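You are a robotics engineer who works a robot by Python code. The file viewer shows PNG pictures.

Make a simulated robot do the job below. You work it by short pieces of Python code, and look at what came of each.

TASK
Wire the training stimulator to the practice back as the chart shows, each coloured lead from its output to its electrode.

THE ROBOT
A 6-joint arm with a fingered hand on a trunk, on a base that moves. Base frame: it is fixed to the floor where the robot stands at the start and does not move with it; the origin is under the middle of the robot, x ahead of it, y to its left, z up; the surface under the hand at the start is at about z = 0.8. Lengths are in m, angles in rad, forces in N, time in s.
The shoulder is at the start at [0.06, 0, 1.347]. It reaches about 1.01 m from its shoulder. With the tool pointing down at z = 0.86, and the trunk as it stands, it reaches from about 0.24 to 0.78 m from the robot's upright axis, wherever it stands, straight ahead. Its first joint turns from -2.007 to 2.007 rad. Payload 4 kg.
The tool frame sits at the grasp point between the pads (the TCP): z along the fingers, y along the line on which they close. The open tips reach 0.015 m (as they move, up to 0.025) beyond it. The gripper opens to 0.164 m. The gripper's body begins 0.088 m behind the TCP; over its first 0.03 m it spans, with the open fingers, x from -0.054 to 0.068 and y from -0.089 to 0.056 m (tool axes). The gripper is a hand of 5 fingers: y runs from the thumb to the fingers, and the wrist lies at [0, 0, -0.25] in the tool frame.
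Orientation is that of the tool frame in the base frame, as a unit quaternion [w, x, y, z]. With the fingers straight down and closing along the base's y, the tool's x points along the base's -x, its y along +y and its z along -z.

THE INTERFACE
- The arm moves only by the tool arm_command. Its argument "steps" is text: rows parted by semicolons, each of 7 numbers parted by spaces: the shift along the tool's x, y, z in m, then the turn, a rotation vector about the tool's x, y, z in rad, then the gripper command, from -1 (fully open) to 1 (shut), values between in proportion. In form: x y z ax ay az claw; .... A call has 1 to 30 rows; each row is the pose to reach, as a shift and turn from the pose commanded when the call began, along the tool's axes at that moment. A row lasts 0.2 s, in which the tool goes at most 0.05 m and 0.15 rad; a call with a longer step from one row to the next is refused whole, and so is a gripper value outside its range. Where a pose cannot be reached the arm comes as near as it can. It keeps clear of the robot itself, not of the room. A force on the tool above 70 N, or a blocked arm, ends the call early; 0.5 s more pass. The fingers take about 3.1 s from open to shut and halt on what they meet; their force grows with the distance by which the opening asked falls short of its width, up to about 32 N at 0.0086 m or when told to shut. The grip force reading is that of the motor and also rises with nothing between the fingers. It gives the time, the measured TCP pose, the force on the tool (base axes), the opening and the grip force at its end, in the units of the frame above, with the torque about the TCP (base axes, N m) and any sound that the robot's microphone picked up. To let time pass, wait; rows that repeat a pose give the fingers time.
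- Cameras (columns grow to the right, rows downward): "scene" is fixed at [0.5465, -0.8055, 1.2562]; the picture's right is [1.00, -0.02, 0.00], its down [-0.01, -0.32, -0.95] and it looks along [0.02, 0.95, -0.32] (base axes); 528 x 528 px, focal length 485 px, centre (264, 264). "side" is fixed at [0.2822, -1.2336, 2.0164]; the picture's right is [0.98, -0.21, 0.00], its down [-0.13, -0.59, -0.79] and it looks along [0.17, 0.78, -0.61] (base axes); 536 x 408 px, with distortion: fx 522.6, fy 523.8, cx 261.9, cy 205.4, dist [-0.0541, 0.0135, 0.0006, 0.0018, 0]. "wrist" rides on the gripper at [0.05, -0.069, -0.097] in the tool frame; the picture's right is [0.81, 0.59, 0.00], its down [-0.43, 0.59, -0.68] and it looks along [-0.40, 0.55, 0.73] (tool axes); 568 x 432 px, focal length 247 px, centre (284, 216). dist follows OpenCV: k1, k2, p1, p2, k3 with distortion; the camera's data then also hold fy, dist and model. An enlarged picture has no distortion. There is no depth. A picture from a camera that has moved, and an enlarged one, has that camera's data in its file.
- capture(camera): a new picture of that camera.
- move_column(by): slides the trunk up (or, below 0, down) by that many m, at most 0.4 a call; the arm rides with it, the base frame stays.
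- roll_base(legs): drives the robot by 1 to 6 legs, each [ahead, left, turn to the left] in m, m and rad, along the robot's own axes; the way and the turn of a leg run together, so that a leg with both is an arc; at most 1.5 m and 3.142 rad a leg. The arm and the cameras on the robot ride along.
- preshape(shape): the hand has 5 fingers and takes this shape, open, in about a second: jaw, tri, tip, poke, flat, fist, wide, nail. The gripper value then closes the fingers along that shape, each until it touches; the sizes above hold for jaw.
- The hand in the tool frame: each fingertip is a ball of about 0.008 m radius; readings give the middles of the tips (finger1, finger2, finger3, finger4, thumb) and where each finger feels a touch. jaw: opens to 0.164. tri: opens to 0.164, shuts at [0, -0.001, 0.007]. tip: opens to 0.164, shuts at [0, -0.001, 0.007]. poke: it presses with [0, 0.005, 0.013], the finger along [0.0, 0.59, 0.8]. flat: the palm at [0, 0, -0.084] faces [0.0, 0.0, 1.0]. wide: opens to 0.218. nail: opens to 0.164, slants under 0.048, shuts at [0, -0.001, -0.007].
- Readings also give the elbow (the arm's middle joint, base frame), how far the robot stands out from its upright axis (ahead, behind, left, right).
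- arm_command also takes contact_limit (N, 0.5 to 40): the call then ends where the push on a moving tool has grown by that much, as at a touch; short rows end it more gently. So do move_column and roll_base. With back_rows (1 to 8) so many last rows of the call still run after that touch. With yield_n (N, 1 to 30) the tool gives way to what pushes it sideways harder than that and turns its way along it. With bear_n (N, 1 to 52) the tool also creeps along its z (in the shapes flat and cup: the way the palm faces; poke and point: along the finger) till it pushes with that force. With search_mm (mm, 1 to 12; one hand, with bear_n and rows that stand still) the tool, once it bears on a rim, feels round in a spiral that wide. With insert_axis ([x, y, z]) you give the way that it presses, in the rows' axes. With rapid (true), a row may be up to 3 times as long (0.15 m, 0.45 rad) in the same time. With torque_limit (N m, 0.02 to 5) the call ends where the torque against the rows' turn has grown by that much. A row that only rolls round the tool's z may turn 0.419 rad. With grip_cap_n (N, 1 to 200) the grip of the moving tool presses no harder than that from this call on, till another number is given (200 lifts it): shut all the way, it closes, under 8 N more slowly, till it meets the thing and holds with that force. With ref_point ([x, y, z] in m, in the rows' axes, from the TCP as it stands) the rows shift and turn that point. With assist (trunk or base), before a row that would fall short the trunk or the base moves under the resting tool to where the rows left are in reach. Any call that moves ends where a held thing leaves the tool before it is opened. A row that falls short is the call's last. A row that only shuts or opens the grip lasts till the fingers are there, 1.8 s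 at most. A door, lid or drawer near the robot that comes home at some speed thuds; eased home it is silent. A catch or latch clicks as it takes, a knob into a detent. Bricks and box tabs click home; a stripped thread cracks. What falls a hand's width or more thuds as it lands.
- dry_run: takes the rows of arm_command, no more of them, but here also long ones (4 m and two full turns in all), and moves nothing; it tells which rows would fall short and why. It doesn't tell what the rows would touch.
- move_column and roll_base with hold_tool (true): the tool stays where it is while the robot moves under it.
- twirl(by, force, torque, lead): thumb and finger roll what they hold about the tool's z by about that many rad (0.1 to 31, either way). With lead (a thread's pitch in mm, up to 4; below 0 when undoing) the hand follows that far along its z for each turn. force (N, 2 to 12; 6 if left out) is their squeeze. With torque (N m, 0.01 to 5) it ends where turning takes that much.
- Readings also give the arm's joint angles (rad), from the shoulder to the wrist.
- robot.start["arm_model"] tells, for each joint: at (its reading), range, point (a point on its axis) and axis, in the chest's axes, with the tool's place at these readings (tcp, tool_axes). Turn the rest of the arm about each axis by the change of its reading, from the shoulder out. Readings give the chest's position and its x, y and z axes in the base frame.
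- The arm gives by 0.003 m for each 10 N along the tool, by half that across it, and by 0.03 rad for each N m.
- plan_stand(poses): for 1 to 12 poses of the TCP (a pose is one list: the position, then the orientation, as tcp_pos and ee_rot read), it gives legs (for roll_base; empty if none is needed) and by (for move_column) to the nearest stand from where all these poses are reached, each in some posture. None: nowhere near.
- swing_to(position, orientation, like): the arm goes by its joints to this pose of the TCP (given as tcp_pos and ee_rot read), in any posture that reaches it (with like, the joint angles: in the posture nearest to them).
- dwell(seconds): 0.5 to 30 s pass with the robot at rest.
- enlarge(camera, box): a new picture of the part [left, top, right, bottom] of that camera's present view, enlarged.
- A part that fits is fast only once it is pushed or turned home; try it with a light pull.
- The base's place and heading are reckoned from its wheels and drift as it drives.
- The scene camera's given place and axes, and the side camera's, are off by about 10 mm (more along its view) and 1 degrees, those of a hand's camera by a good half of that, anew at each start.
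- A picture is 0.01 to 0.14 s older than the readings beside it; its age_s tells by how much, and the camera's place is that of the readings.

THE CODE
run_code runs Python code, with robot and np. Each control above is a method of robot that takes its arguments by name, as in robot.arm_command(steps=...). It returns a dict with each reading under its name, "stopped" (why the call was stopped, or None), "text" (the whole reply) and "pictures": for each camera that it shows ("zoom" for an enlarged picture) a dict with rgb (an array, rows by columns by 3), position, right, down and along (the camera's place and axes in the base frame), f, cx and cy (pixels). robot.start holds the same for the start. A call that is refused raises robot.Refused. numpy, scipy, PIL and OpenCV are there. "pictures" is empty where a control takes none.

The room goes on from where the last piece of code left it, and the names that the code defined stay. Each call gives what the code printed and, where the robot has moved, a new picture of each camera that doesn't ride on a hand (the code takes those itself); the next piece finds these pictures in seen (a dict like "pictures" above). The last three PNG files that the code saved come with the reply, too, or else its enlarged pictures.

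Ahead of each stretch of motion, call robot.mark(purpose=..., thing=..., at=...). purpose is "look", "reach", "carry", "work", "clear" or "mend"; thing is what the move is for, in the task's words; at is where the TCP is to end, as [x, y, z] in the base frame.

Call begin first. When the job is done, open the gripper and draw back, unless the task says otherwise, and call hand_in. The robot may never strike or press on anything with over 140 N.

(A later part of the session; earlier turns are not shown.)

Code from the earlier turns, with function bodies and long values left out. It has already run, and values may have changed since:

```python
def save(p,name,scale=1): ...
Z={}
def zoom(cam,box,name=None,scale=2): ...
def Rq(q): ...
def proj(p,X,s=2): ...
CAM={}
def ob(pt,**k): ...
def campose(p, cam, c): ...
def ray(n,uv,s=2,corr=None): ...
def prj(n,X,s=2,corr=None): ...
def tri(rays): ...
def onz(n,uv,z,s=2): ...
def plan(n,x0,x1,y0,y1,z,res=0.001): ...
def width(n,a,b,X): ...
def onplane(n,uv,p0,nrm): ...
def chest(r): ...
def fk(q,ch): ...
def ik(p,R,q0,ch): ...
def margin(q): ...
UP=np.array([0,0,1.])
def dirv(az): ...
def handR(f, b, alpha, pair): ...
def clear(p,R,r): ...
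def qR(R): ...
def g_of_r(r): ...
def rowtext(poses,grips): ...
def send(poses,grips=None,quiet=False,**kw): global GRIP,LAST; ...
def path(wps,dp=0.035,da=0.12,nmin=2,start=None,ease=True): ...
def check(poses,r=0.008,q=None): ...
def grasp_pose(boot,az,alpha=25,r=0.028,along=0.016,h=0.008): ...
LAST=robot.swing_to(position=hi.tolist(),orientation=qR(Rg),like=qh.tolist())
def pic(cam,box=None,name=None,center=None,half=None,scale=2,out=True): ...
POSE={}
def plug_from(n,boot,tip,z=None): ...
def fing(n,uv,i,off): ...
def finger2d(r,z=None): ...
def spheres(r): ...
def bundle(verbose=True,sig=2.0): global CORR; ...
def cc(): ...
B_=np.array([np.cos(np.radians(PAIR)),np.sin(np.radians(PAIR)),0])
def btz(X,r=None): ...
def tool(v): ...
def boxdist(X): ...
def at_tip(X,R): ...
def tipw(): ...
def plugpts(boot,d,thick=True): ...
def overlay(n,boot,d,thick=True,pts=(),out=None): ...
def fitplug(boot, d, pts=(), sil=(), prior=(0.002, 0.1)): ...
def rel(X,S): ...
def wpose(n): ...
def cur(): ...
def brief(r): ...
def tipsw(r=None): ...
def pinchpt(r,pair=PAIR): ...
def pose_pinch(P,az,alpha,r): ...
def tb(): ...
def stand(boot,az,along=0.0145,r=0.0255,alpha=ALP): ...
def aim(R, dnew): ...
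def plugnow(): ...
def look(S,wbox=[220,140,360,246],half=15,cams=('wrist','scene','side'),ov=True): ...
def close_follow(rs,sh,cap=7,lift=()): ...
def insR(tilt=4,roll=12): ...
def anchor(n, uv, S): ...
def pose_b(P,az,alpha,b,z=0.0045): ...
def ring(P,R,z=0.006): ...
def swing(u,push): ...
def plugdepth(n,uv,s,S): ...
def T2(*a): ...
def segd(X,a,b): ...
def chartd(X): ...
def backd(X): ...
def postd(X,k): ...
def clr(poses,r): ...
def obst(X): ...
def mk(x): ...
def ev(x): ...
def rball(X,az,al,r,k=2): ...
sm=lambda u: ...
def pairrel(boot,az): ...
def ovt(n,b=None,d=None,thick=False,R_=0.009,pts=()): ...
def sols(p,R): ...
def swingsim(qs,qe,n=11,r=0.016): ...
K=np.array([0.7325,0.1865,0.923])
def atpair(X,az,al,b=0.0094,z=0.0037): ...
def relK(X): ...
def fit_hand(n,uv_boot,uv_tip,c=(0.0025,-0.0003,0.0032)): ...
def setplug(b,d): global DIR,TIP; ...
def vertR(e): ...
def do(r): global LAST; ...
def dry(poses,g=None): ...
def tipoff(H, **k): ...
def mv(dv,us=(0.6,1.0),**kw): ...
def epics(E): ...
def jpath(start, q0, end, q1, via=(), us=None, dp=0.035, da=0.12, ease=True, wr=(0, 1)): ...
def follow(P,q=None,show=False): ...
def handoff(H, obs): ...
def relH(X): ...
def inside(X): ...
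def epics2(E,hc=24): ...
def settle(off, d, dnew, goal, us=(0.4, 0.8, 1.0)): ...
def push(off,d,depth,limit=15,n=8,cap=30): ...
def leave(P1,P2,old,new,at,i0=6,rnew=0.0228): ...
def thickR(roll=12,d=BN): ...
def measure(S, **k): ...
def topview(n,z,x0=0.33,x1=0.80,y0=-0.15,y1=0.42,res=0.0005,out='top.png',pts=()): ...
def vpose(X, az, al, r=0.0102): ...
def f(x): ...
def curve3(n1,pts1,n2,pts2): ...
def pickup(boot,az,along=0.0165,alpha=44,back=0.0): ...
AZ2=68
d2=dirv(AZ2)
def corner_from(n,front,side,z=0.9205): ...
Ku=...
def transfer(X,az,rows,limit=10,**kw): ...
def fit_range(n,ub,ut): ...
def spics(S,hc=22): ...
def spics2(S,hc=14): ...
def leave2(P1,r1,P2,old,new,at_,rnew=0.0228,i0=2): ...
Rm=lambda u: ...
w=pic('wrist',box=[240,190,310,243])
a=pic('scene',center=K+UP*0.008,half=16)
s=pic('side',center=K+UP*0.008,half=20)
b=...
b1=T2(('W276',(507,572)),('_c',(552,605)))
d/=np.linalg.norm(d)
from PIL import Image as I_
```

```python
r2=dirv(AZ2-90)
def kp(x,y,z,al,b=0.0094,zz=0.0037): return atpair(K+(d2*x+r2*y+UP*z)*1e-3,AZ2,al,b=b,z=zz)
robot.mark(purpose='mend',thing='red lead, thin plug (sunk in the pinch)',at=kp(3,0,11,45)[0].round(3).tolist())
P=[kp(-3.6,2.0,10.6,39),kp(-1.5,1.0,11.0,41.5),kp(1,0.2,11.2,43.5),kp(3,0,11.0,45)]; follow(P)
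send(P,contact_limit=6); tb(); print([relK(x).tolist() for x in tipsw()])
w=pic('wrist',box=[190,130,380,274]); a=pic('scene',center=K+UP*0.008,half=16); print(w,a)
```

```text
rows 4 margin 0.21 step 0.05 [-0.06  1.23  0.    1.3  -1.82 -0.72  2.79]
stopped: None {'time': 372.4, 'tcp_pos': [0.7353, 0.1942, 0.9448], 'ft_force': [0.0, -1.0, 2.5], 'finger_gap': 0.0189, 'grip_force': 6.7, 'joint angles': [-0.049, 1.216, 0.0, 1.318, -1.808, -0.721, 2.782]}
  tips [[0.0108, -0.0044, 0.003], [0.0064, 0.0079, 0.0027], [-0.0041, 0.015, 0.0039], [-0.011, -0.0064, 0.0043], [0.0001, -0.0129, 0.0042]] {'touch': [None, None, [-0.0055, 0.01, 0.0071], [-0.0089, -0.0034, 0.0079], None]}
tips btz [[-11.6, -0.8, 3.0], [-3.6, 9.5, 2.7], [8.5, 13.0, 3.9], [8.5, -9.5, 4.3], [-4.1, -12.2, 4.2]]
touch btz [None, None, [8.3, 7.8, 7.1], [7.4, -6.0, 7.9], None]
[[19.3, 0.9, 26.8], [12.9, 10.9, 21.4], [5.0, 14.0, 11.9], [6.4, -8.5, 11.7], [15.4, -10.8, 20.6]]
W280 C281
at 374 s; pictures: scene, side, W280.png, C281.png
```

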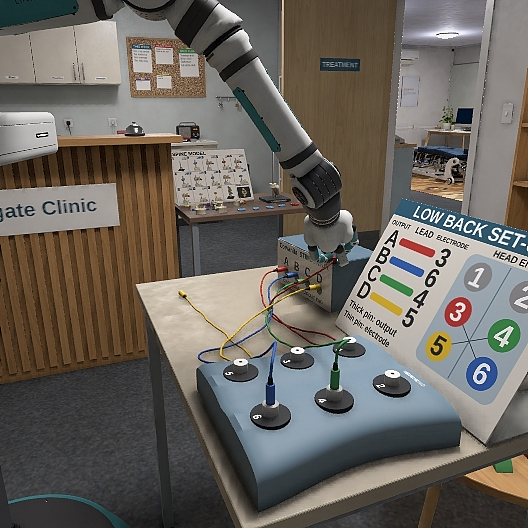

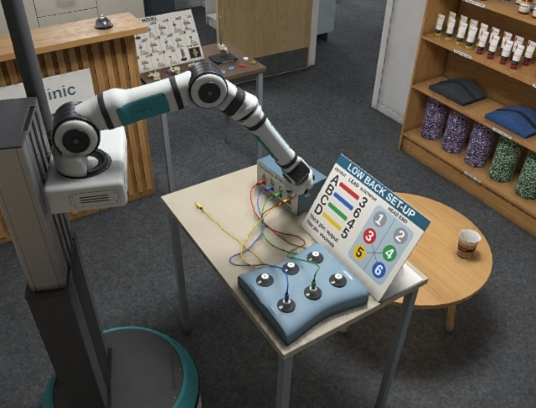

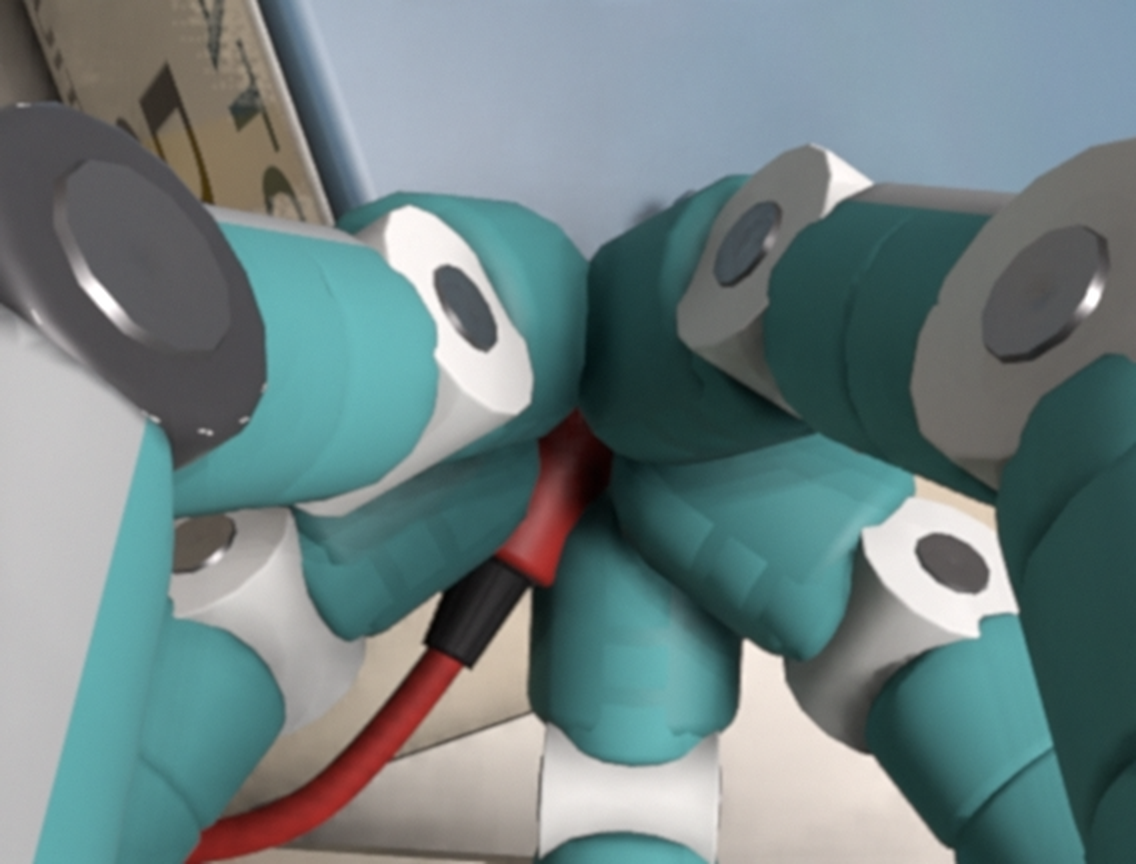

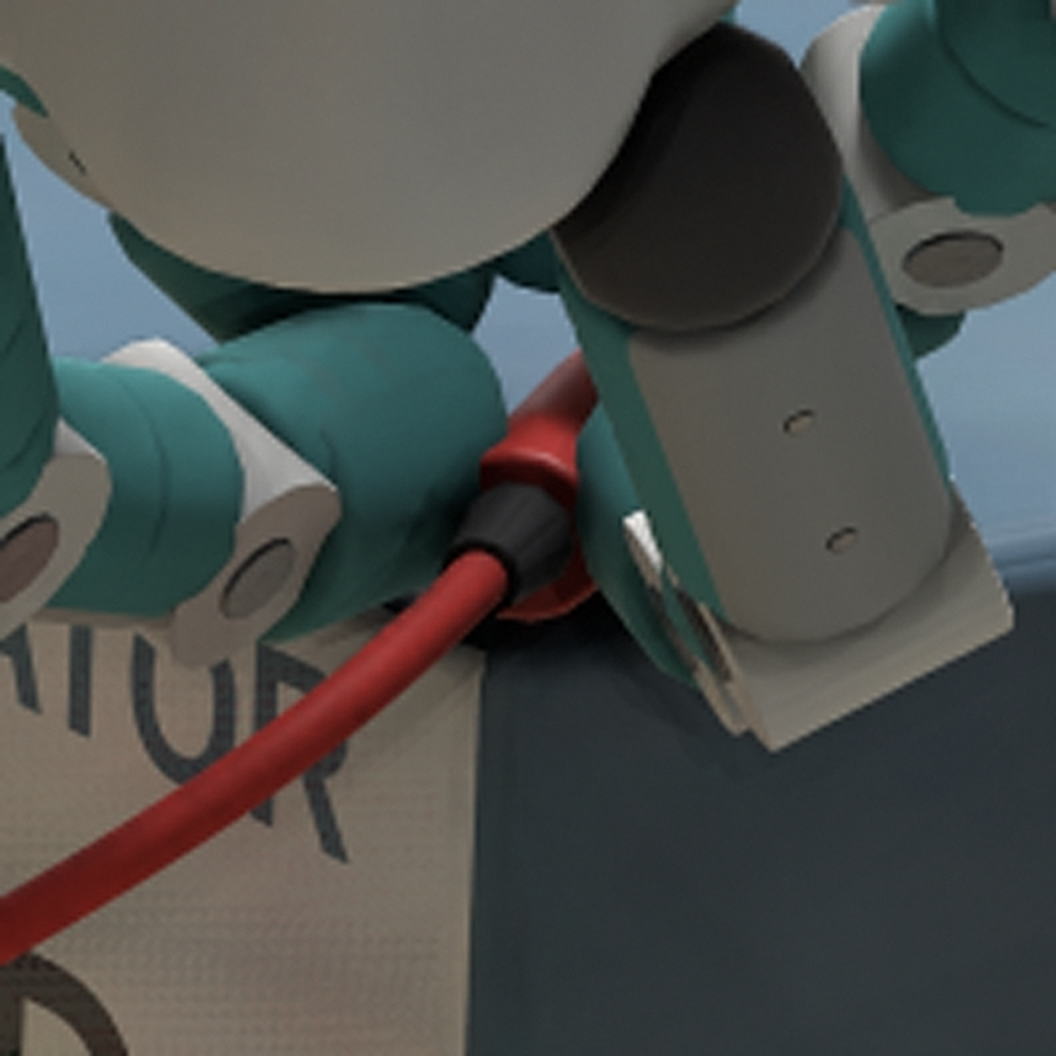

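```python
p,R=cur(); dv=-d2*0.004-r2*0.004
send([(p+dv*0.6,R),(p+dv,R)],contact_limit=6); tb(); T_1=tipsw(); print([relK(x).tolist() for x in T_1[2:4]])
if not LAST['stopped']:
    p,R=cur(); M=T_1[2:4].mean(0)
    rows=[(0.0165,0.0133,0.0055,1.8),(0.0185,0.015,0.006,3.8),(0.0198,0.016,0.0063,5.6),(0.0198,0.016,0.0063,7.0)]
    P=[(M-UP*h*1e-3+d2*0.0005-R@tool([b,0,z]),R) for r,b,z,h in rows]; print([((q[0]-p)*1e3).round(1).tolist() for q in P])
    send(P,[g_of_r(r[0]) for r in rows],contact_limit=6); tb(); print([relK(x).tolist() for x in tipsw()])
w=pic('wrist',box=[190,130,380,274]); a=pic('scene',center=K+UP*0.008,half=16); print(w,a)
```

```text
stopped: None {'time': 376.4, 'tcp_pos': [0.7308, 0.1938, 0.9451], 'ft_force': [0.1, 0.8, 3.4], 'finger_gap': 0.0189, 'grip_force': 7.7, 'joint angles': [-0.047, 1.206, 0.0, 1.342, -1.794, -0.719, 2.759]}
  tips [[0.0108, -0.0044, 0.003], [0.0064, 0.0079, 0.0027], [-0.0041, 0.015, 0.0039], [-0.0118, -0.0076, 0.0043], [0.0001, -0.0129, 0.0042]] {'touch': [None, None, [-0.0049, 0.011, 0.0061], [-0.0093, -0.0034, 0.0052], None]}
tips btz [[-11.6, -0.8, 3.0], [-3.6, 9.5, 2.7], [8.5, 13.0, 3.9], [8.9, -10.9, 4.3], [-4.1, -12.2, 4.2]]
touch btz [None, None, [8.1, 8.9, 6.1], [7.8, -6.1, 5.2], None]
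[[1.1, 9.5, 11.9], [2.3, -14.3, 11.4]]
[[2.0, 2.2, 2.4], [2.4, 2.9, 2.0], [2.5, 3.4, 1.1], [2.5, 3.4, -0.3]]
stopped: None {'time': 378.1, 'tcp_pos': [0.7333, 0.1966, 0.9455], 'ft_force': [1.8, -0.5, 5.8], 'finger_gap': 0.024, 'grip_force': 0.1, 'joint angles': [-0.052, 1.211, 0.0, 1.33, -1.798, -0.716, 2.77]}
  tips [[0.0188, -0.0057, 0.0058], [0.011, 0.016, 0.0071], [-0.0092, 0.0155, 0.0051], [-0.0224, -0.0062, 0.0069], [-0.0002, -0.0199, 0.0067]] {'touch': [None, None, [-0.0134, 0.0135, 0.0116], [-0.0203, -0.0008, 0.0062], None]}
tips btz [[-19.6, 0.4, 5.8], [-5.5, 18.6, 7.1], [13.5, 11.9, 5.1], [19.4, -12.8, 6.9], [-6.0, -19.0, 6.7]]
touch btz [None, None, [16.9, 8.7, 11.6], [19.1, -7.0, 6.2], None]
[[27.0, -0.3, 31.7], [17.0, 17.5, 20.8], [2.5, 10.1, 8.8], [0.8, -14.7, 3.3], [18.9, -20.0, 21.3]]
W282 C283
at 379 s; pictures: scene, side, W282.png, C283.png
```

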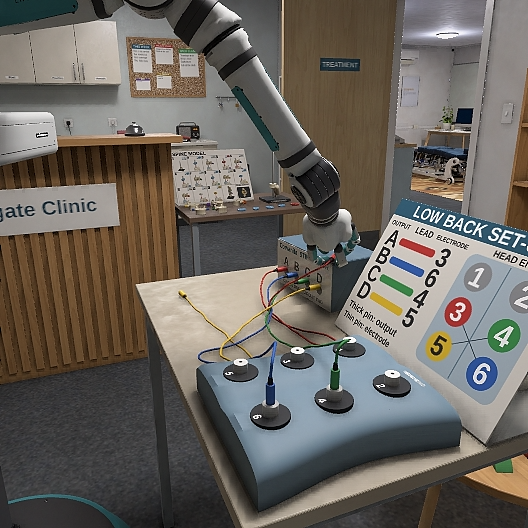

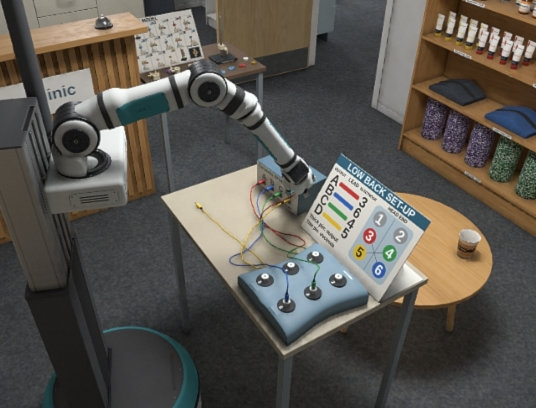

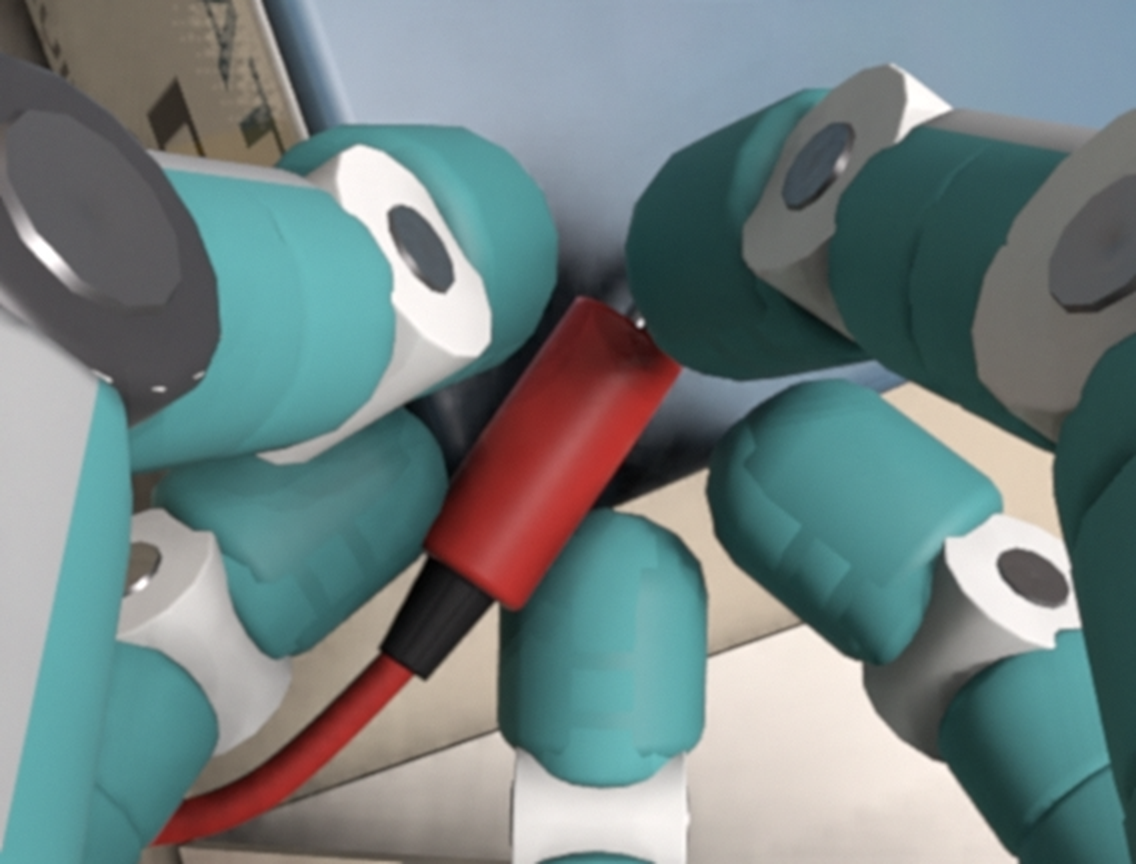

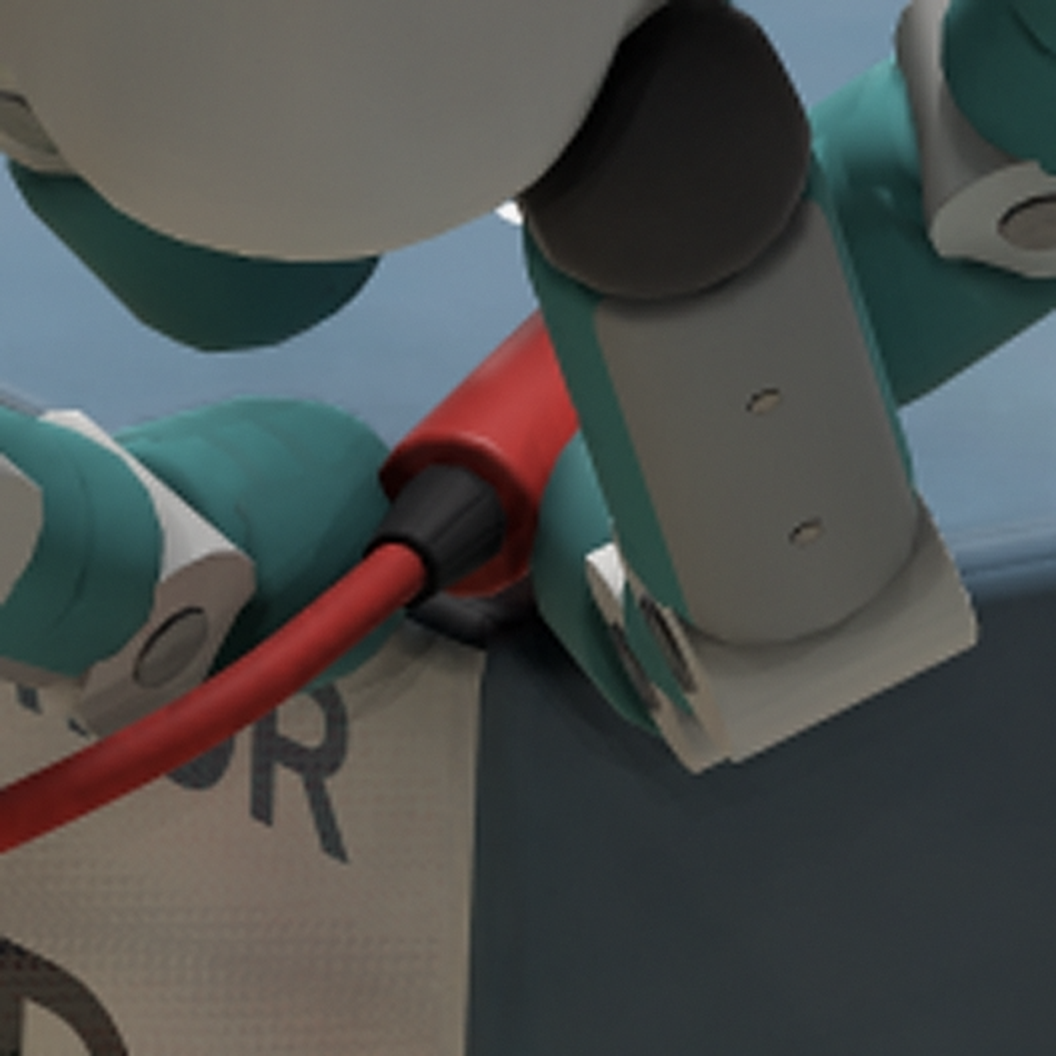

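```python
o,e0=ray('W282',(405,665)); _,e1=ray('W282',(632,332)); T_1=tipsw()
for s0 in np.arange(0.126,0.142,0.002):
    a=o+e0*s0; w=(a-o)@e1; s1=w+np.sqrt(0.038**2-(s0**2-w**2)); b=o+e1*s1; d=(b-a)/0.038
    wd=np.linalg.norm(np.cross(ray('W282',(425,548))[1]-ray('W282',(518,610))[1],e0))*np.linalg.norm(a+d*0.0105-o)
    print('%.3f'%s0,'boot',relK(a),'face',relK(b),'az %.0f el %.0f'%(np.degrees(np.arctan2(d[1],d[0])),np.degrees(np.arcsin(d[2]))),'ball dist',(np.linalg.norm(np.cross(T_1[2:4]-a,d),axis=1)*1e3).round(1),'along',((T_1[2:4]-a)@d*1e3).round(1),'scene',prj('C283',a).round(0),'w %.1f'%(wd*1e3))
print(corner_from('W282',[(258,0),(308,135)],[(610,507),(708,468),(905,385)],z=0.9205)); print(corner_from('W282',[(258,0),(308,135)],[(610,507),(708,468),(905,385)],z=0.9225))
ovt('C283')
```

```text
0.126 boot [-10.9  -9.5  20.1] face [25.5  0.2 14.9] az 56 el -8 ball dist [17.8 17.3] along [19.3 12.2] scene [359. 400.] w 9.7
0.128 boot [-10.9  -8.8  18.2] face [25.7  0.5 14.1] az 56 el -6 ball dist [16.8 16.3] along [18.5 11.5] scene [369. 427.] w 9.8
0.130 boot [-10.9  -8.1  16.4] face [25.9  0.8 13.4] az 57 el -4 ball dist [15.8 15.3] along [17.8 10.9] scene [378. 455.] w 9.9
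0.132 boot [-10.9  -7.4  14.5] face [26.1  1.  12.8] az 58 el -3 ball dist [15.  14.5] along [17.2 10.3] scene [387. 483.] w 10.1
0.134 boot [-11.   -6.7  12.6] face [26.2  1.2 12.4] az 59 el -0 ball dist [14.2 13.8] along [16.7  9.9] scene [396. 510.] w 10.2
0.136 boot [-11.   -6.   10.7] face [26.3  1.3 12.1] az 60 el 2 ball dist [13.5 13.3] along [16.2  9.6] scene [405. 538.] w 10.3
0.138 boot [-11.   -5.3   8.9] face [26.3  1.3 12.1] az 61 el 5 ball dist [12.9 13. ] along [15.9  9.5] scene [415. 565.] w 10.4
0.140 boot [-11.   -4.6   7. ] face [26.1  1.1 12.7] az 62 el 9 ball dist [12.5 12.9] along [15.7  9.5] scene [424. 593.] w 10.5
front, side offsets 0.1 0.5
[0.73284172 0.18612315 0.923     ]
front, side offsets -0.5 0.0
[0.73207572 0.18625057 0.923     ]
at 379 s; pictures: C283_t.png
```

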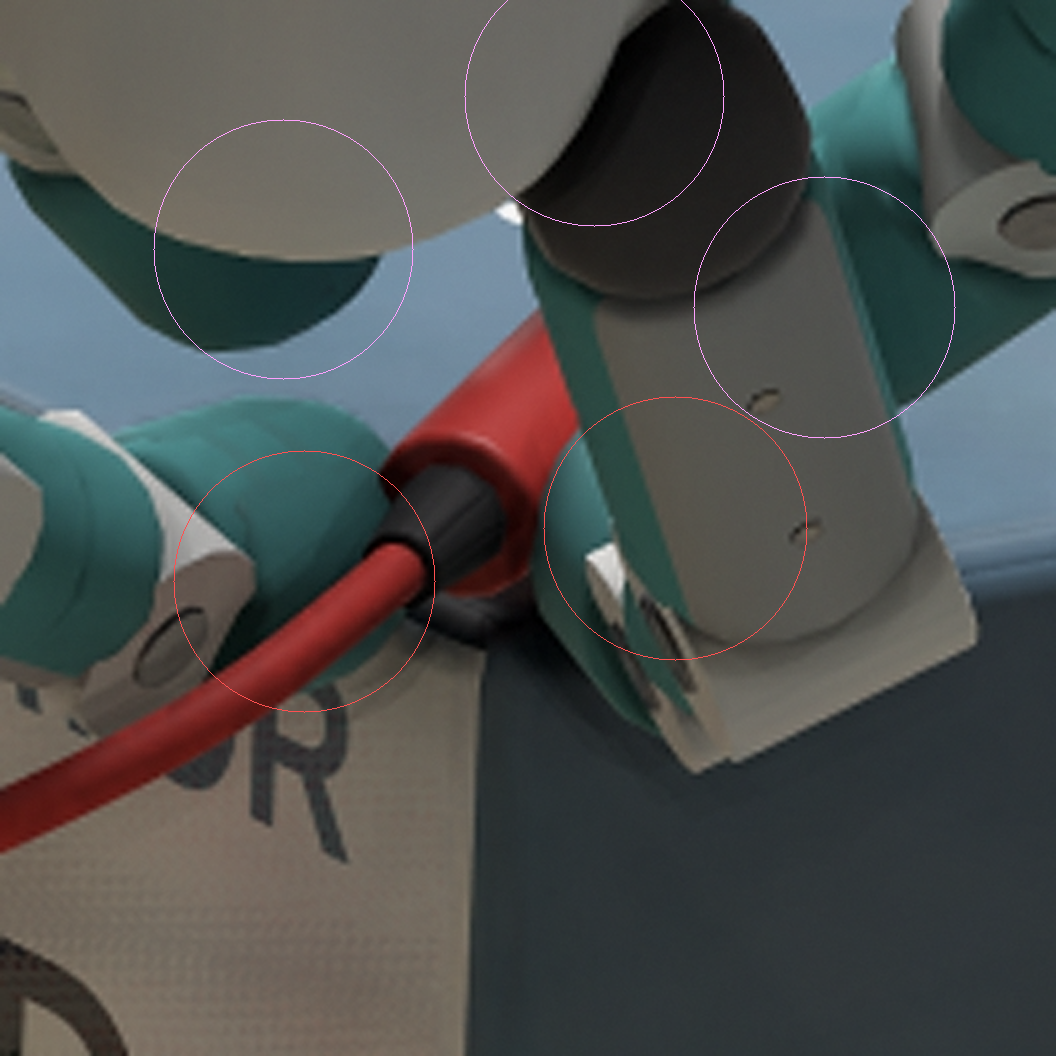

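```python
tp,Rt=cur(); b=Rt@B_
ps=[(tp+b*s+r2*y*1e-3+UP*h*1e-3,Rt) for s,y,h in [(0.0012,0.7,0.6),(0.003,1.4,0.8),(0.005,2,0.8),(0.0062,2.2,0.5),(0.0064,2.2,0.3)]]
send(ps,[g_of_r(r) for r in (0.0175,0.0155,0.0138,0.0138,0.0138)],grip_cap_n=7); tb(); print([relK(x).tolist() for x in tipsw()])
w=pic('wrist',box=[190,130,380,274]); a=pic('scene',center=K+UP*0.008,half=16); print(w,a)
```

```text
stopped: None {'time': 380.1, 'tcp_pos': [0.7331, 0.1928, 0.9391], 'ft_force': [-0.3, -0.5, 3.4], 'finger_gap': 0.0216, 'grip_force': 7.2, 'joint angles': [-0.045, 1.225, 0.0, 1.319, -1.801, -0.723, 2.766]}
  tips [[0.0119, -0.0043, 0.0031], [0.0082, 0.01, 0.0029], [-0.0042, 0.0134, 0.0029], [-0.0156, -0.01, 0.0052], [0.0, -0.0132, 0.0029]] {'touch': [None, None, [-0.0046, 0.0087, 0.0058], [-0.012, -0.0038, 0.0047], None]}
tips btz [[-12.6, -0.4, 3.1], [-4.7, 12.0, 2.9], [8.1, 11.4, 2.9], [11.7, -14.3, 5.2], [-4.1, -12.6, 2.9]]
touch btz [None, None, [7.1, 6.9, 5.8], [10.2, -7.3, 4.7], None]
[[16.9, -1.4, 22.2], [10.5, 10.7, 16.6], [1.5, 9.7, 7.6], [1.8, -16.2, 3.5], [11.3, -13.9, 16.3]]
W284 C285
at 381 s; pictures: scene, side, W284.png, C285.png
```

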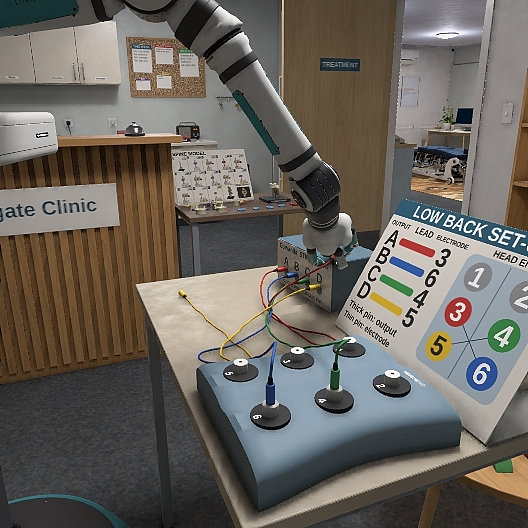

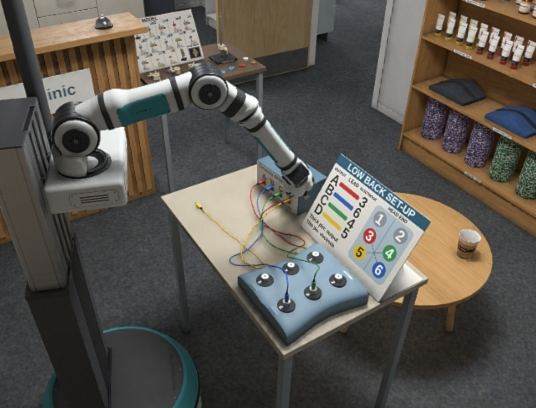

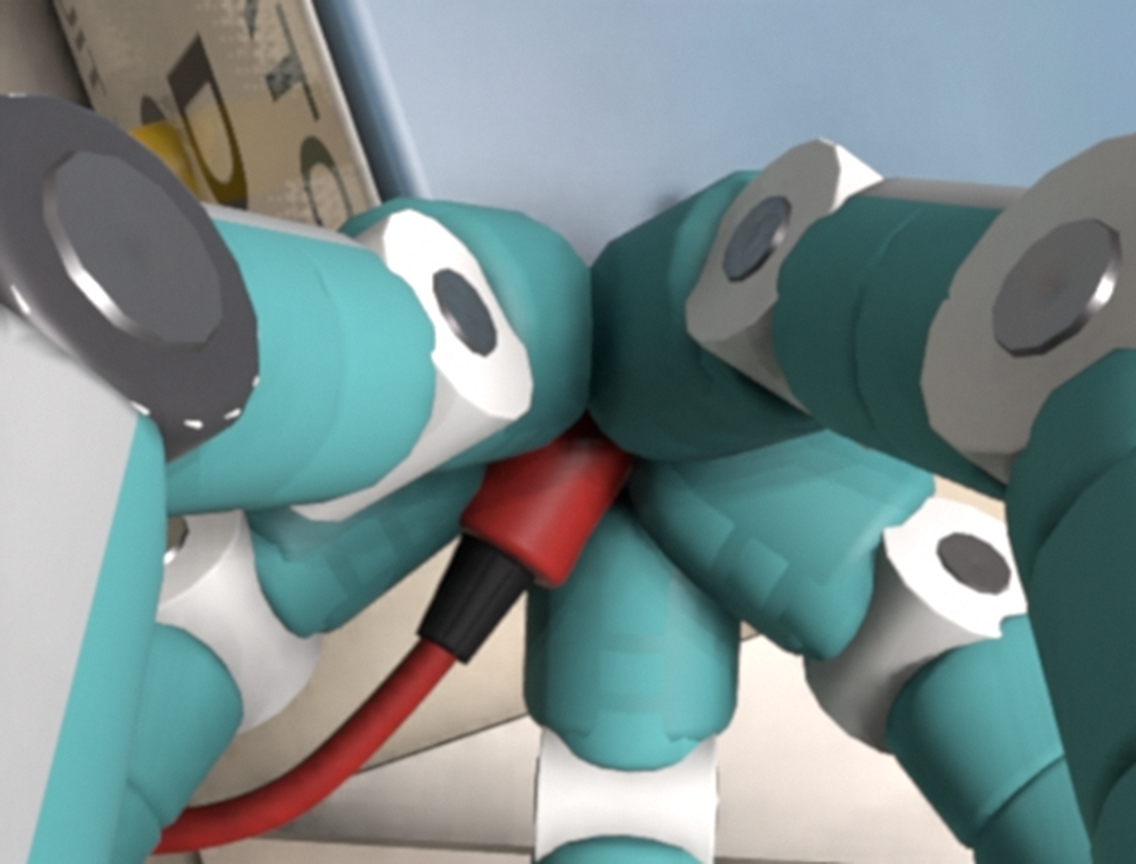

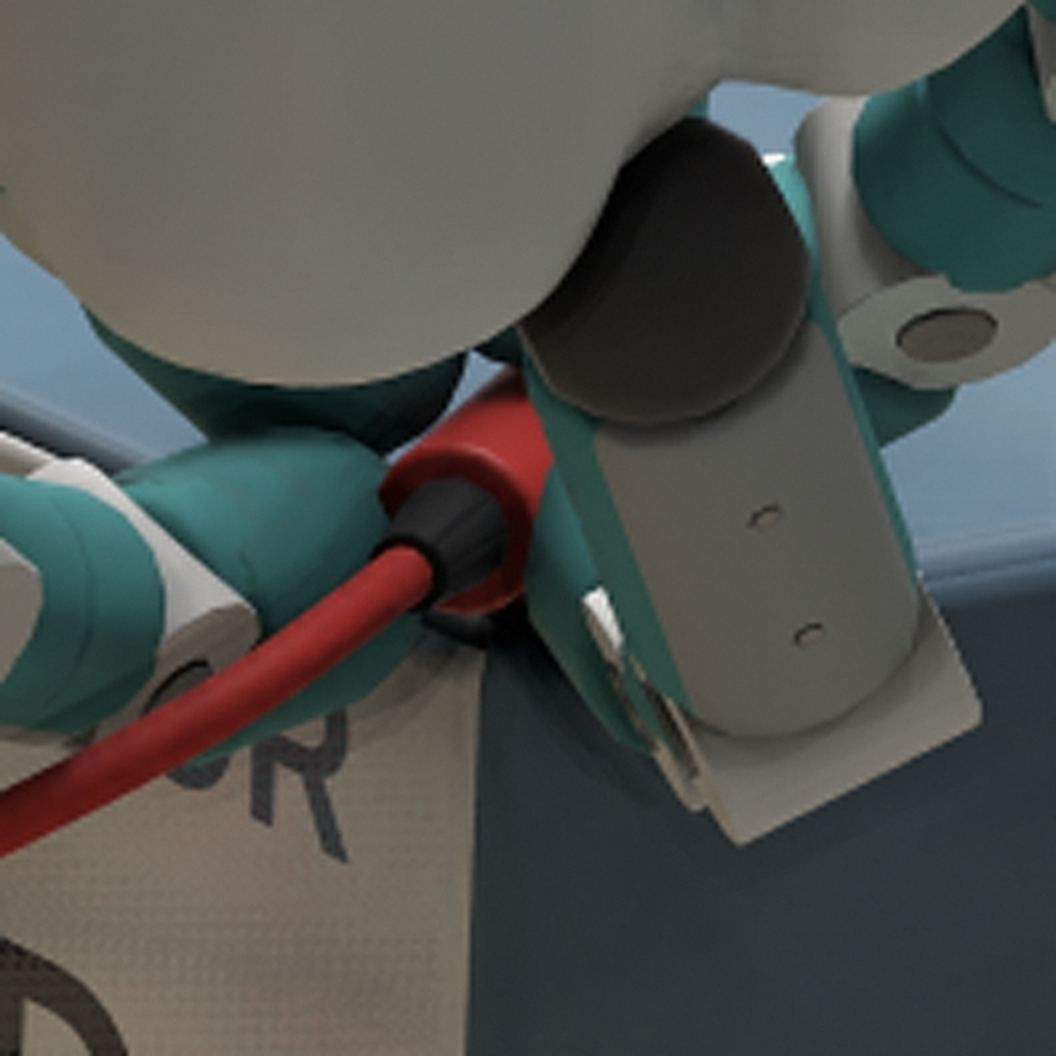

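```python
robot.mark(purpose='carry',thing='red lead, thin plug',at=kp(-3,0.8,1.2,30)[0].round(3).tolist())
P=[kp(0.5,-0.3,6.7,43),kp(-1.3,0.9,5.5,39.5),kp(-2.2,1.2,3.6,35.5),kp(-2.5,1.2,1.8,32.5),kp(-2.5,1.2,0.5,30)]; follow(P)
send(P,contact_limit=9); tb(); print([relK(x).tolist() for x in tipsw()])
w=pic('wrist',box=[190,130,380,274]); print(w)
```

```text
rows 5 margin 0.27 step 0.07 [ 0.02  1.35  0.    1.26 -1.56 -0.94  2.51]
stopped: None {'time': 383.4, 'tcp_pos': [0.7314, 0.1835, 0.9349], 'ft_force': [-2.9, -0.3, 1.3], 'finger_gap': 0.0208, 'grip_force': 6.6, 'joint angles': [0.031, 1.339, 0.0, 1.274, -1.564, -0.951, 2.501]}
  tips [[0.0119, -0.0043, 0.0031], [0.0069, 0.008, 0.0027], [-0.0059, 0.0113, 0.0045], [-0.0125, -0.0093, 0.0046], [0.0, -0.0123, 0.0031]] {'touch': [None, None, [-0.003, 0.0076, 0.0028], [-0.0105, -0.0053, 0.0086], None]}
tips btz [[-12.6, -0.4, 3.1], [-4.1, 9.7, 2.7], [9.1, 8.9, 4.5], [9.0, -12.7, 4.6], [-3.8, -11.7, 3.1]]
touch btz [None, None, [5.2, 6.3, 2.8], [8.3, -8.3, 8.6], None]
[[6.1, 0.3, 21.1], [1.1, 10.3, 14.0], [-3.9, 9.3, 1.6], [-2.9, -12.3, 1.6], [2.1, -11.1, 13.4]]
W286
at 383 s; pictures: scene, side, W286.png
```

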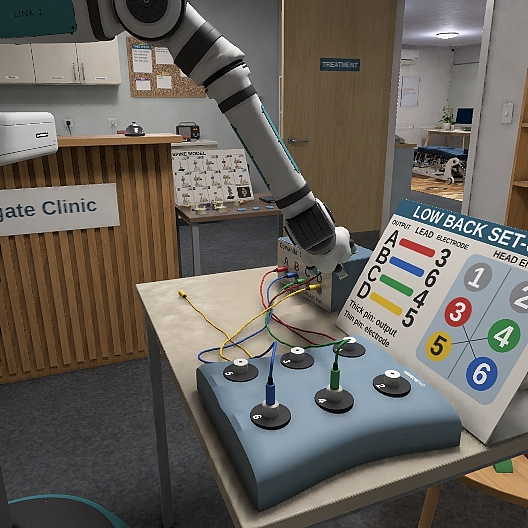

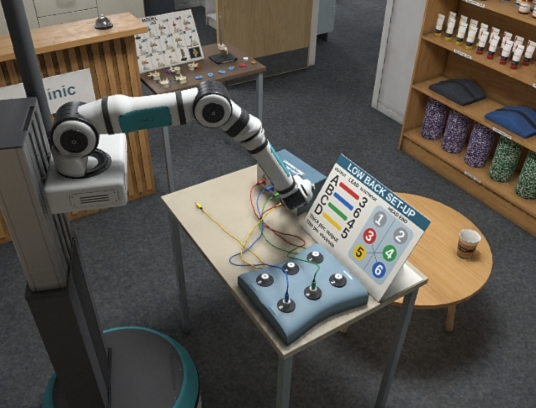

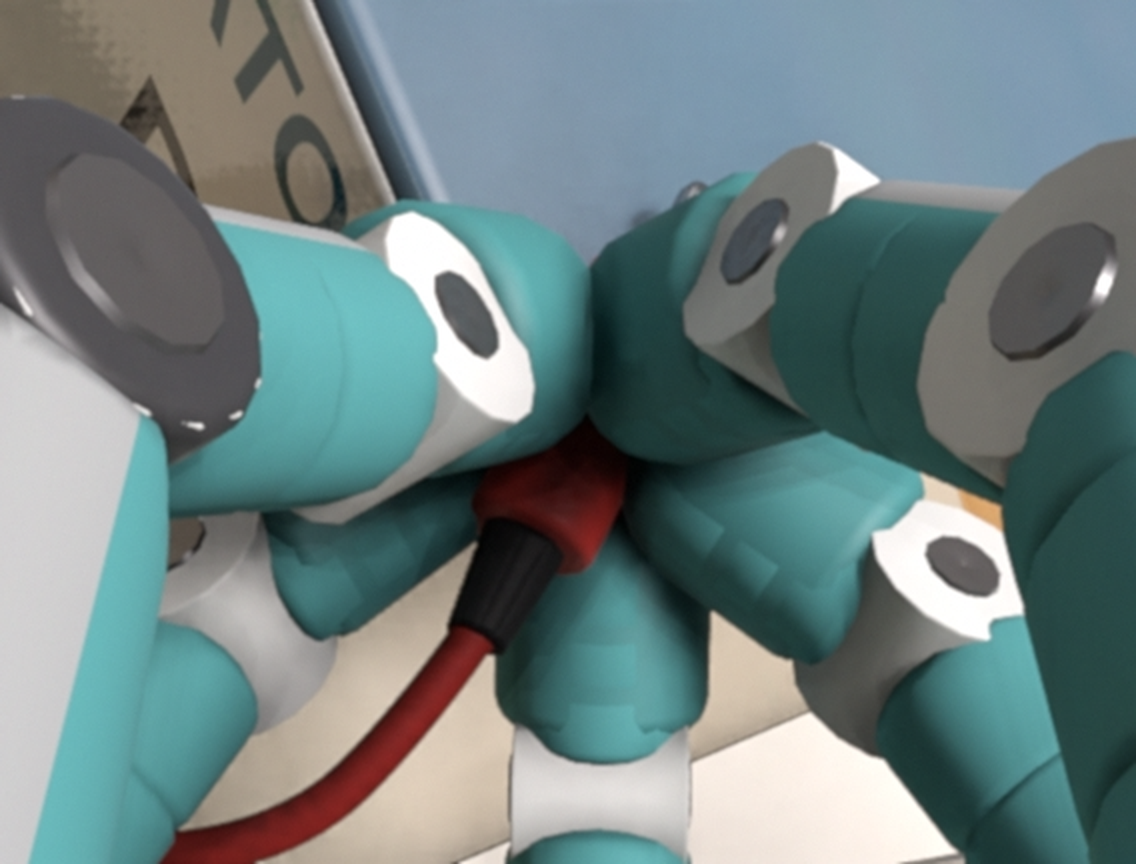

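```python
fit_range('W286',(476,638),(696,188))
p,R=cur(); send([(p,R)],[1.0],grip_cap_n=16); tb()
w=pic('wrist',box=[190,130,380,274]); print(w)
```

```text
0.116 boot [  5.2  -6.5 -17.7] at z3.5 [-5.1 -3.1] alpha 26 tip dists [ 7.3 12.9 18.3 15.9  8.5] z relK 16.1 12.5
0.118 boot [  6.4  -5.7 -16.4] at z3.5 [-3.7 -2.7] alpha 27 tip dists [ 8.4 12.4 17.  15.   8.9] z relK 14.3 11.6
0.120 boot [  7.7  -5.  -15. ] at z3.5 [-2.2 -2.3] alpha 28 tip dists [ 9.5 12.1 15.6 14.3  9.6] z relK 12.6 10.8
0.122 boot [  8.9  -4.2 -13.6] at z3.5 [-0.6 -1.8] alpha 29 tip dists [10.7 11.9 14.3 13.7 10.4] z relK 10.8 10.0
0.124 boot [ 10.1  -3.5 -12.2] at z3.5 [ 1.  -1.4] alpha 30 tip dists [12.  11.8 13.  13.2 11.4] z relK 9.1 9.2
0.126 boot [ 11.4  -2.7 -10.9] at z3.5 [ 2.7 -0.9] alpha 31 tip dists [13.3 12.  11.7 13.  12.4] z relK 7.3 8.5
0.128 boot [12.6 -1.9 -9.5] at z3.5 [ 4.4 -0.4] alpha 32 tip dists [14.6 12.3 10.5 12.9 13.6] z relK 5.5 7.7
0.130 boot [13.9 -1.2 -8.1] at z3.5 [6.2 0.1] alpha 34 tip dists [15.9 12.8  9.4 13.  14.9] z relK 3.8 7.0
0.132 boot [15.1 -0.4 -6.7] at z3.5 [8.  0.6] alpha 35 tip dists [17.3 13.5  8.4 13.3 16.1] z relK 2.0 6.4
stopped: None {'time': 384.1, 'tcp_pos': [0.7314, 0.1826, 0.9346], 'ft_force': [-3.5, -0.1, 3.3], 'finger_gap': 0.0191, 'grip_force': 16.2, 'joint angles': [0.031, 1.34, 0.0, 1.274, -1.564, -0.953, 2.501]}
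  tips [[0.0104, -0.0034, 0.0029], [0.0058, 0.007, 0.0019], [-0.0064, 0.0103, 0.0032], [-0.0114, -0.0084, 0.004], [0.0005, -0.0117, 0.0027]] {'mean force': [-3.44, -0.4, 3.4], 'touch': [None, None, [-0.0038, 0.0073, 0.0029], [-0.0092, -0.0044, 0.0068], [0.0, -0.0073, 0.0031]]}
tips btz [[-10.9, -0.0, 2.9], [-3.4, 8.4, 1.9], [9.3, 7.8, 3.2], [8.2, -11.5, 4.0], [-4.1, -11.0, 2.7]]
touch btz [None, None, [5.9, 5.8, 2.9], [7.4, -7.0, 6.8], [-2.3, -6.9, 3.1]]
W287
at 384 s; pictures: scene, side, W287.png
```

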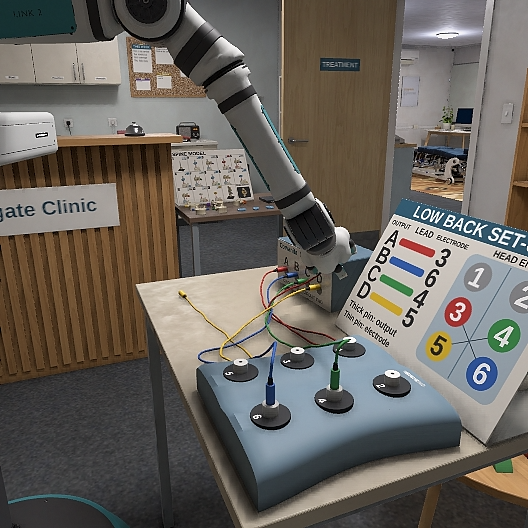

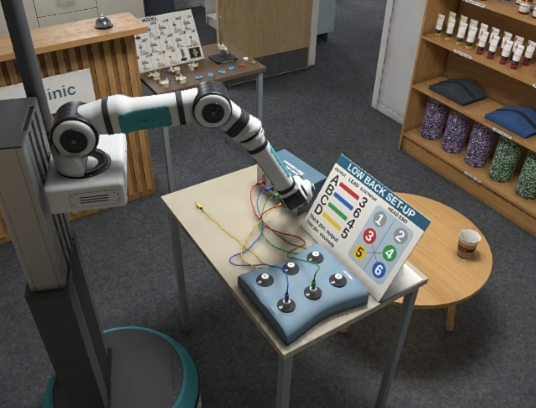

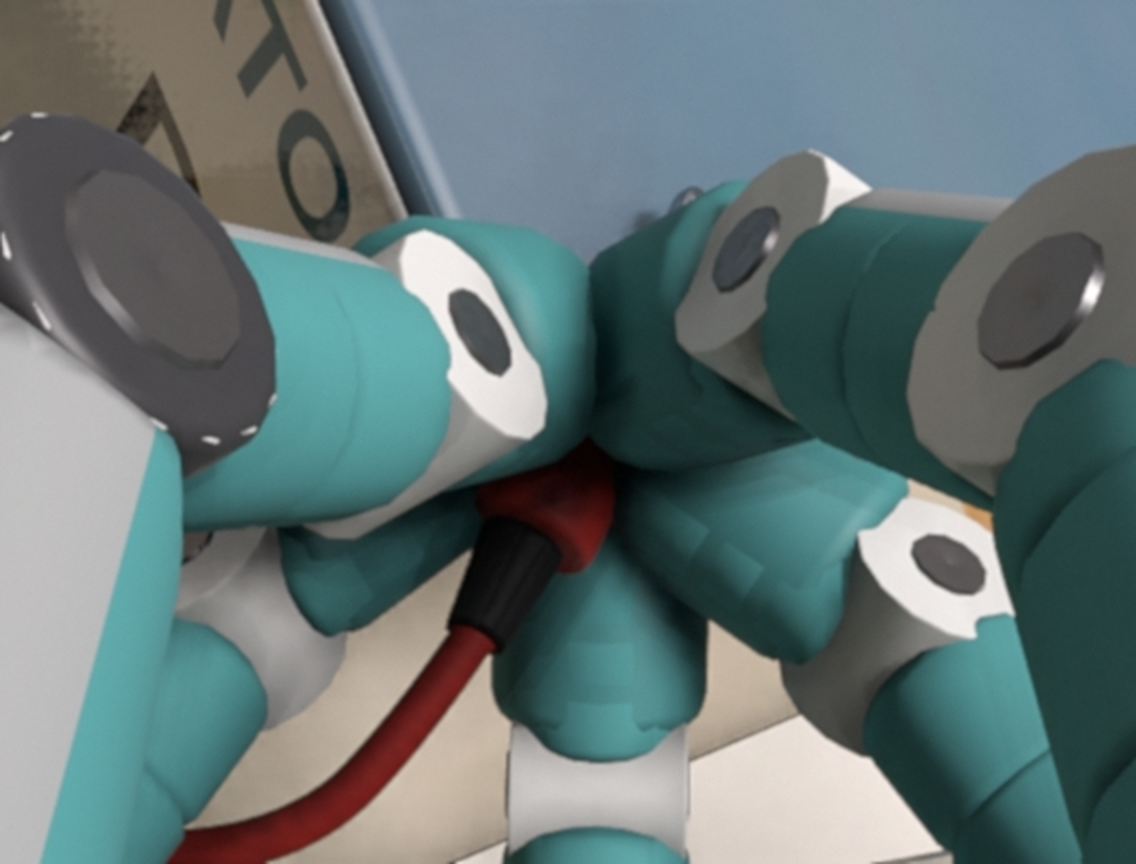

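```python
p,R=cur(); send([(p+UP*0.002-d2*0.0005,R),(p+UP*0.007-d2*0.001,R),(p+UP*0.012-d2*0.002,R)],1.0,grip_cap_n=24); tb()
w=pic('wrist',box=[190,130,380,274]); print(w,pic('side',center=np.array([0.60,-0.10,0.88]),half=52),pic('scene',center=np.array([0.60,-0.14,0.90]),half=72))
```

```text
stopped: None {'time': 385.2, 'tcp_pos': [0.732, 0.1818, 0.9454], 'ft_force': [0.3, -0.4, -0.5], 'finger_gap': 0.0187, 'grip_force': 23.5, 'joint angles': [0.033, 1.307, 0.0, 1.304, -1.564, -0.951, 2.501]}
  tips [[0.0088, -0.0029, 0.0025], [0.0052, 0.0069, 0.0019], [-0.0052, 0.0114, 0.0035], [-0.0101, -0.0068, 0.003], [-0.0005, -0.0104, 0.0029]] {'touch': [None, [0.0022, 0.0049, 0.004], [-0.0031, 0.0077, 0.0035], [-0.0087, -0.0043, 0.0035], [0.0002, -0.0059, 0.0033]]}
tips btz [[-9.3, -0.0, 2.5], [-2.8, 8.2, 1.9], [8.5, 9.2, 3.5], [7.5, -9.6, 3.0], [-2.7, -10.0, 2.9]]
touch btz [None, [-0.6, 5.3, 4.0], [5.3, 6.4, 3.5], [6.9, -6.8, 3.5], [-2.0, -5.5, 3.3]]
W288 S289 C290
at 387 s; pictures: scene, side, W288.png, S289.png, C290.png
```

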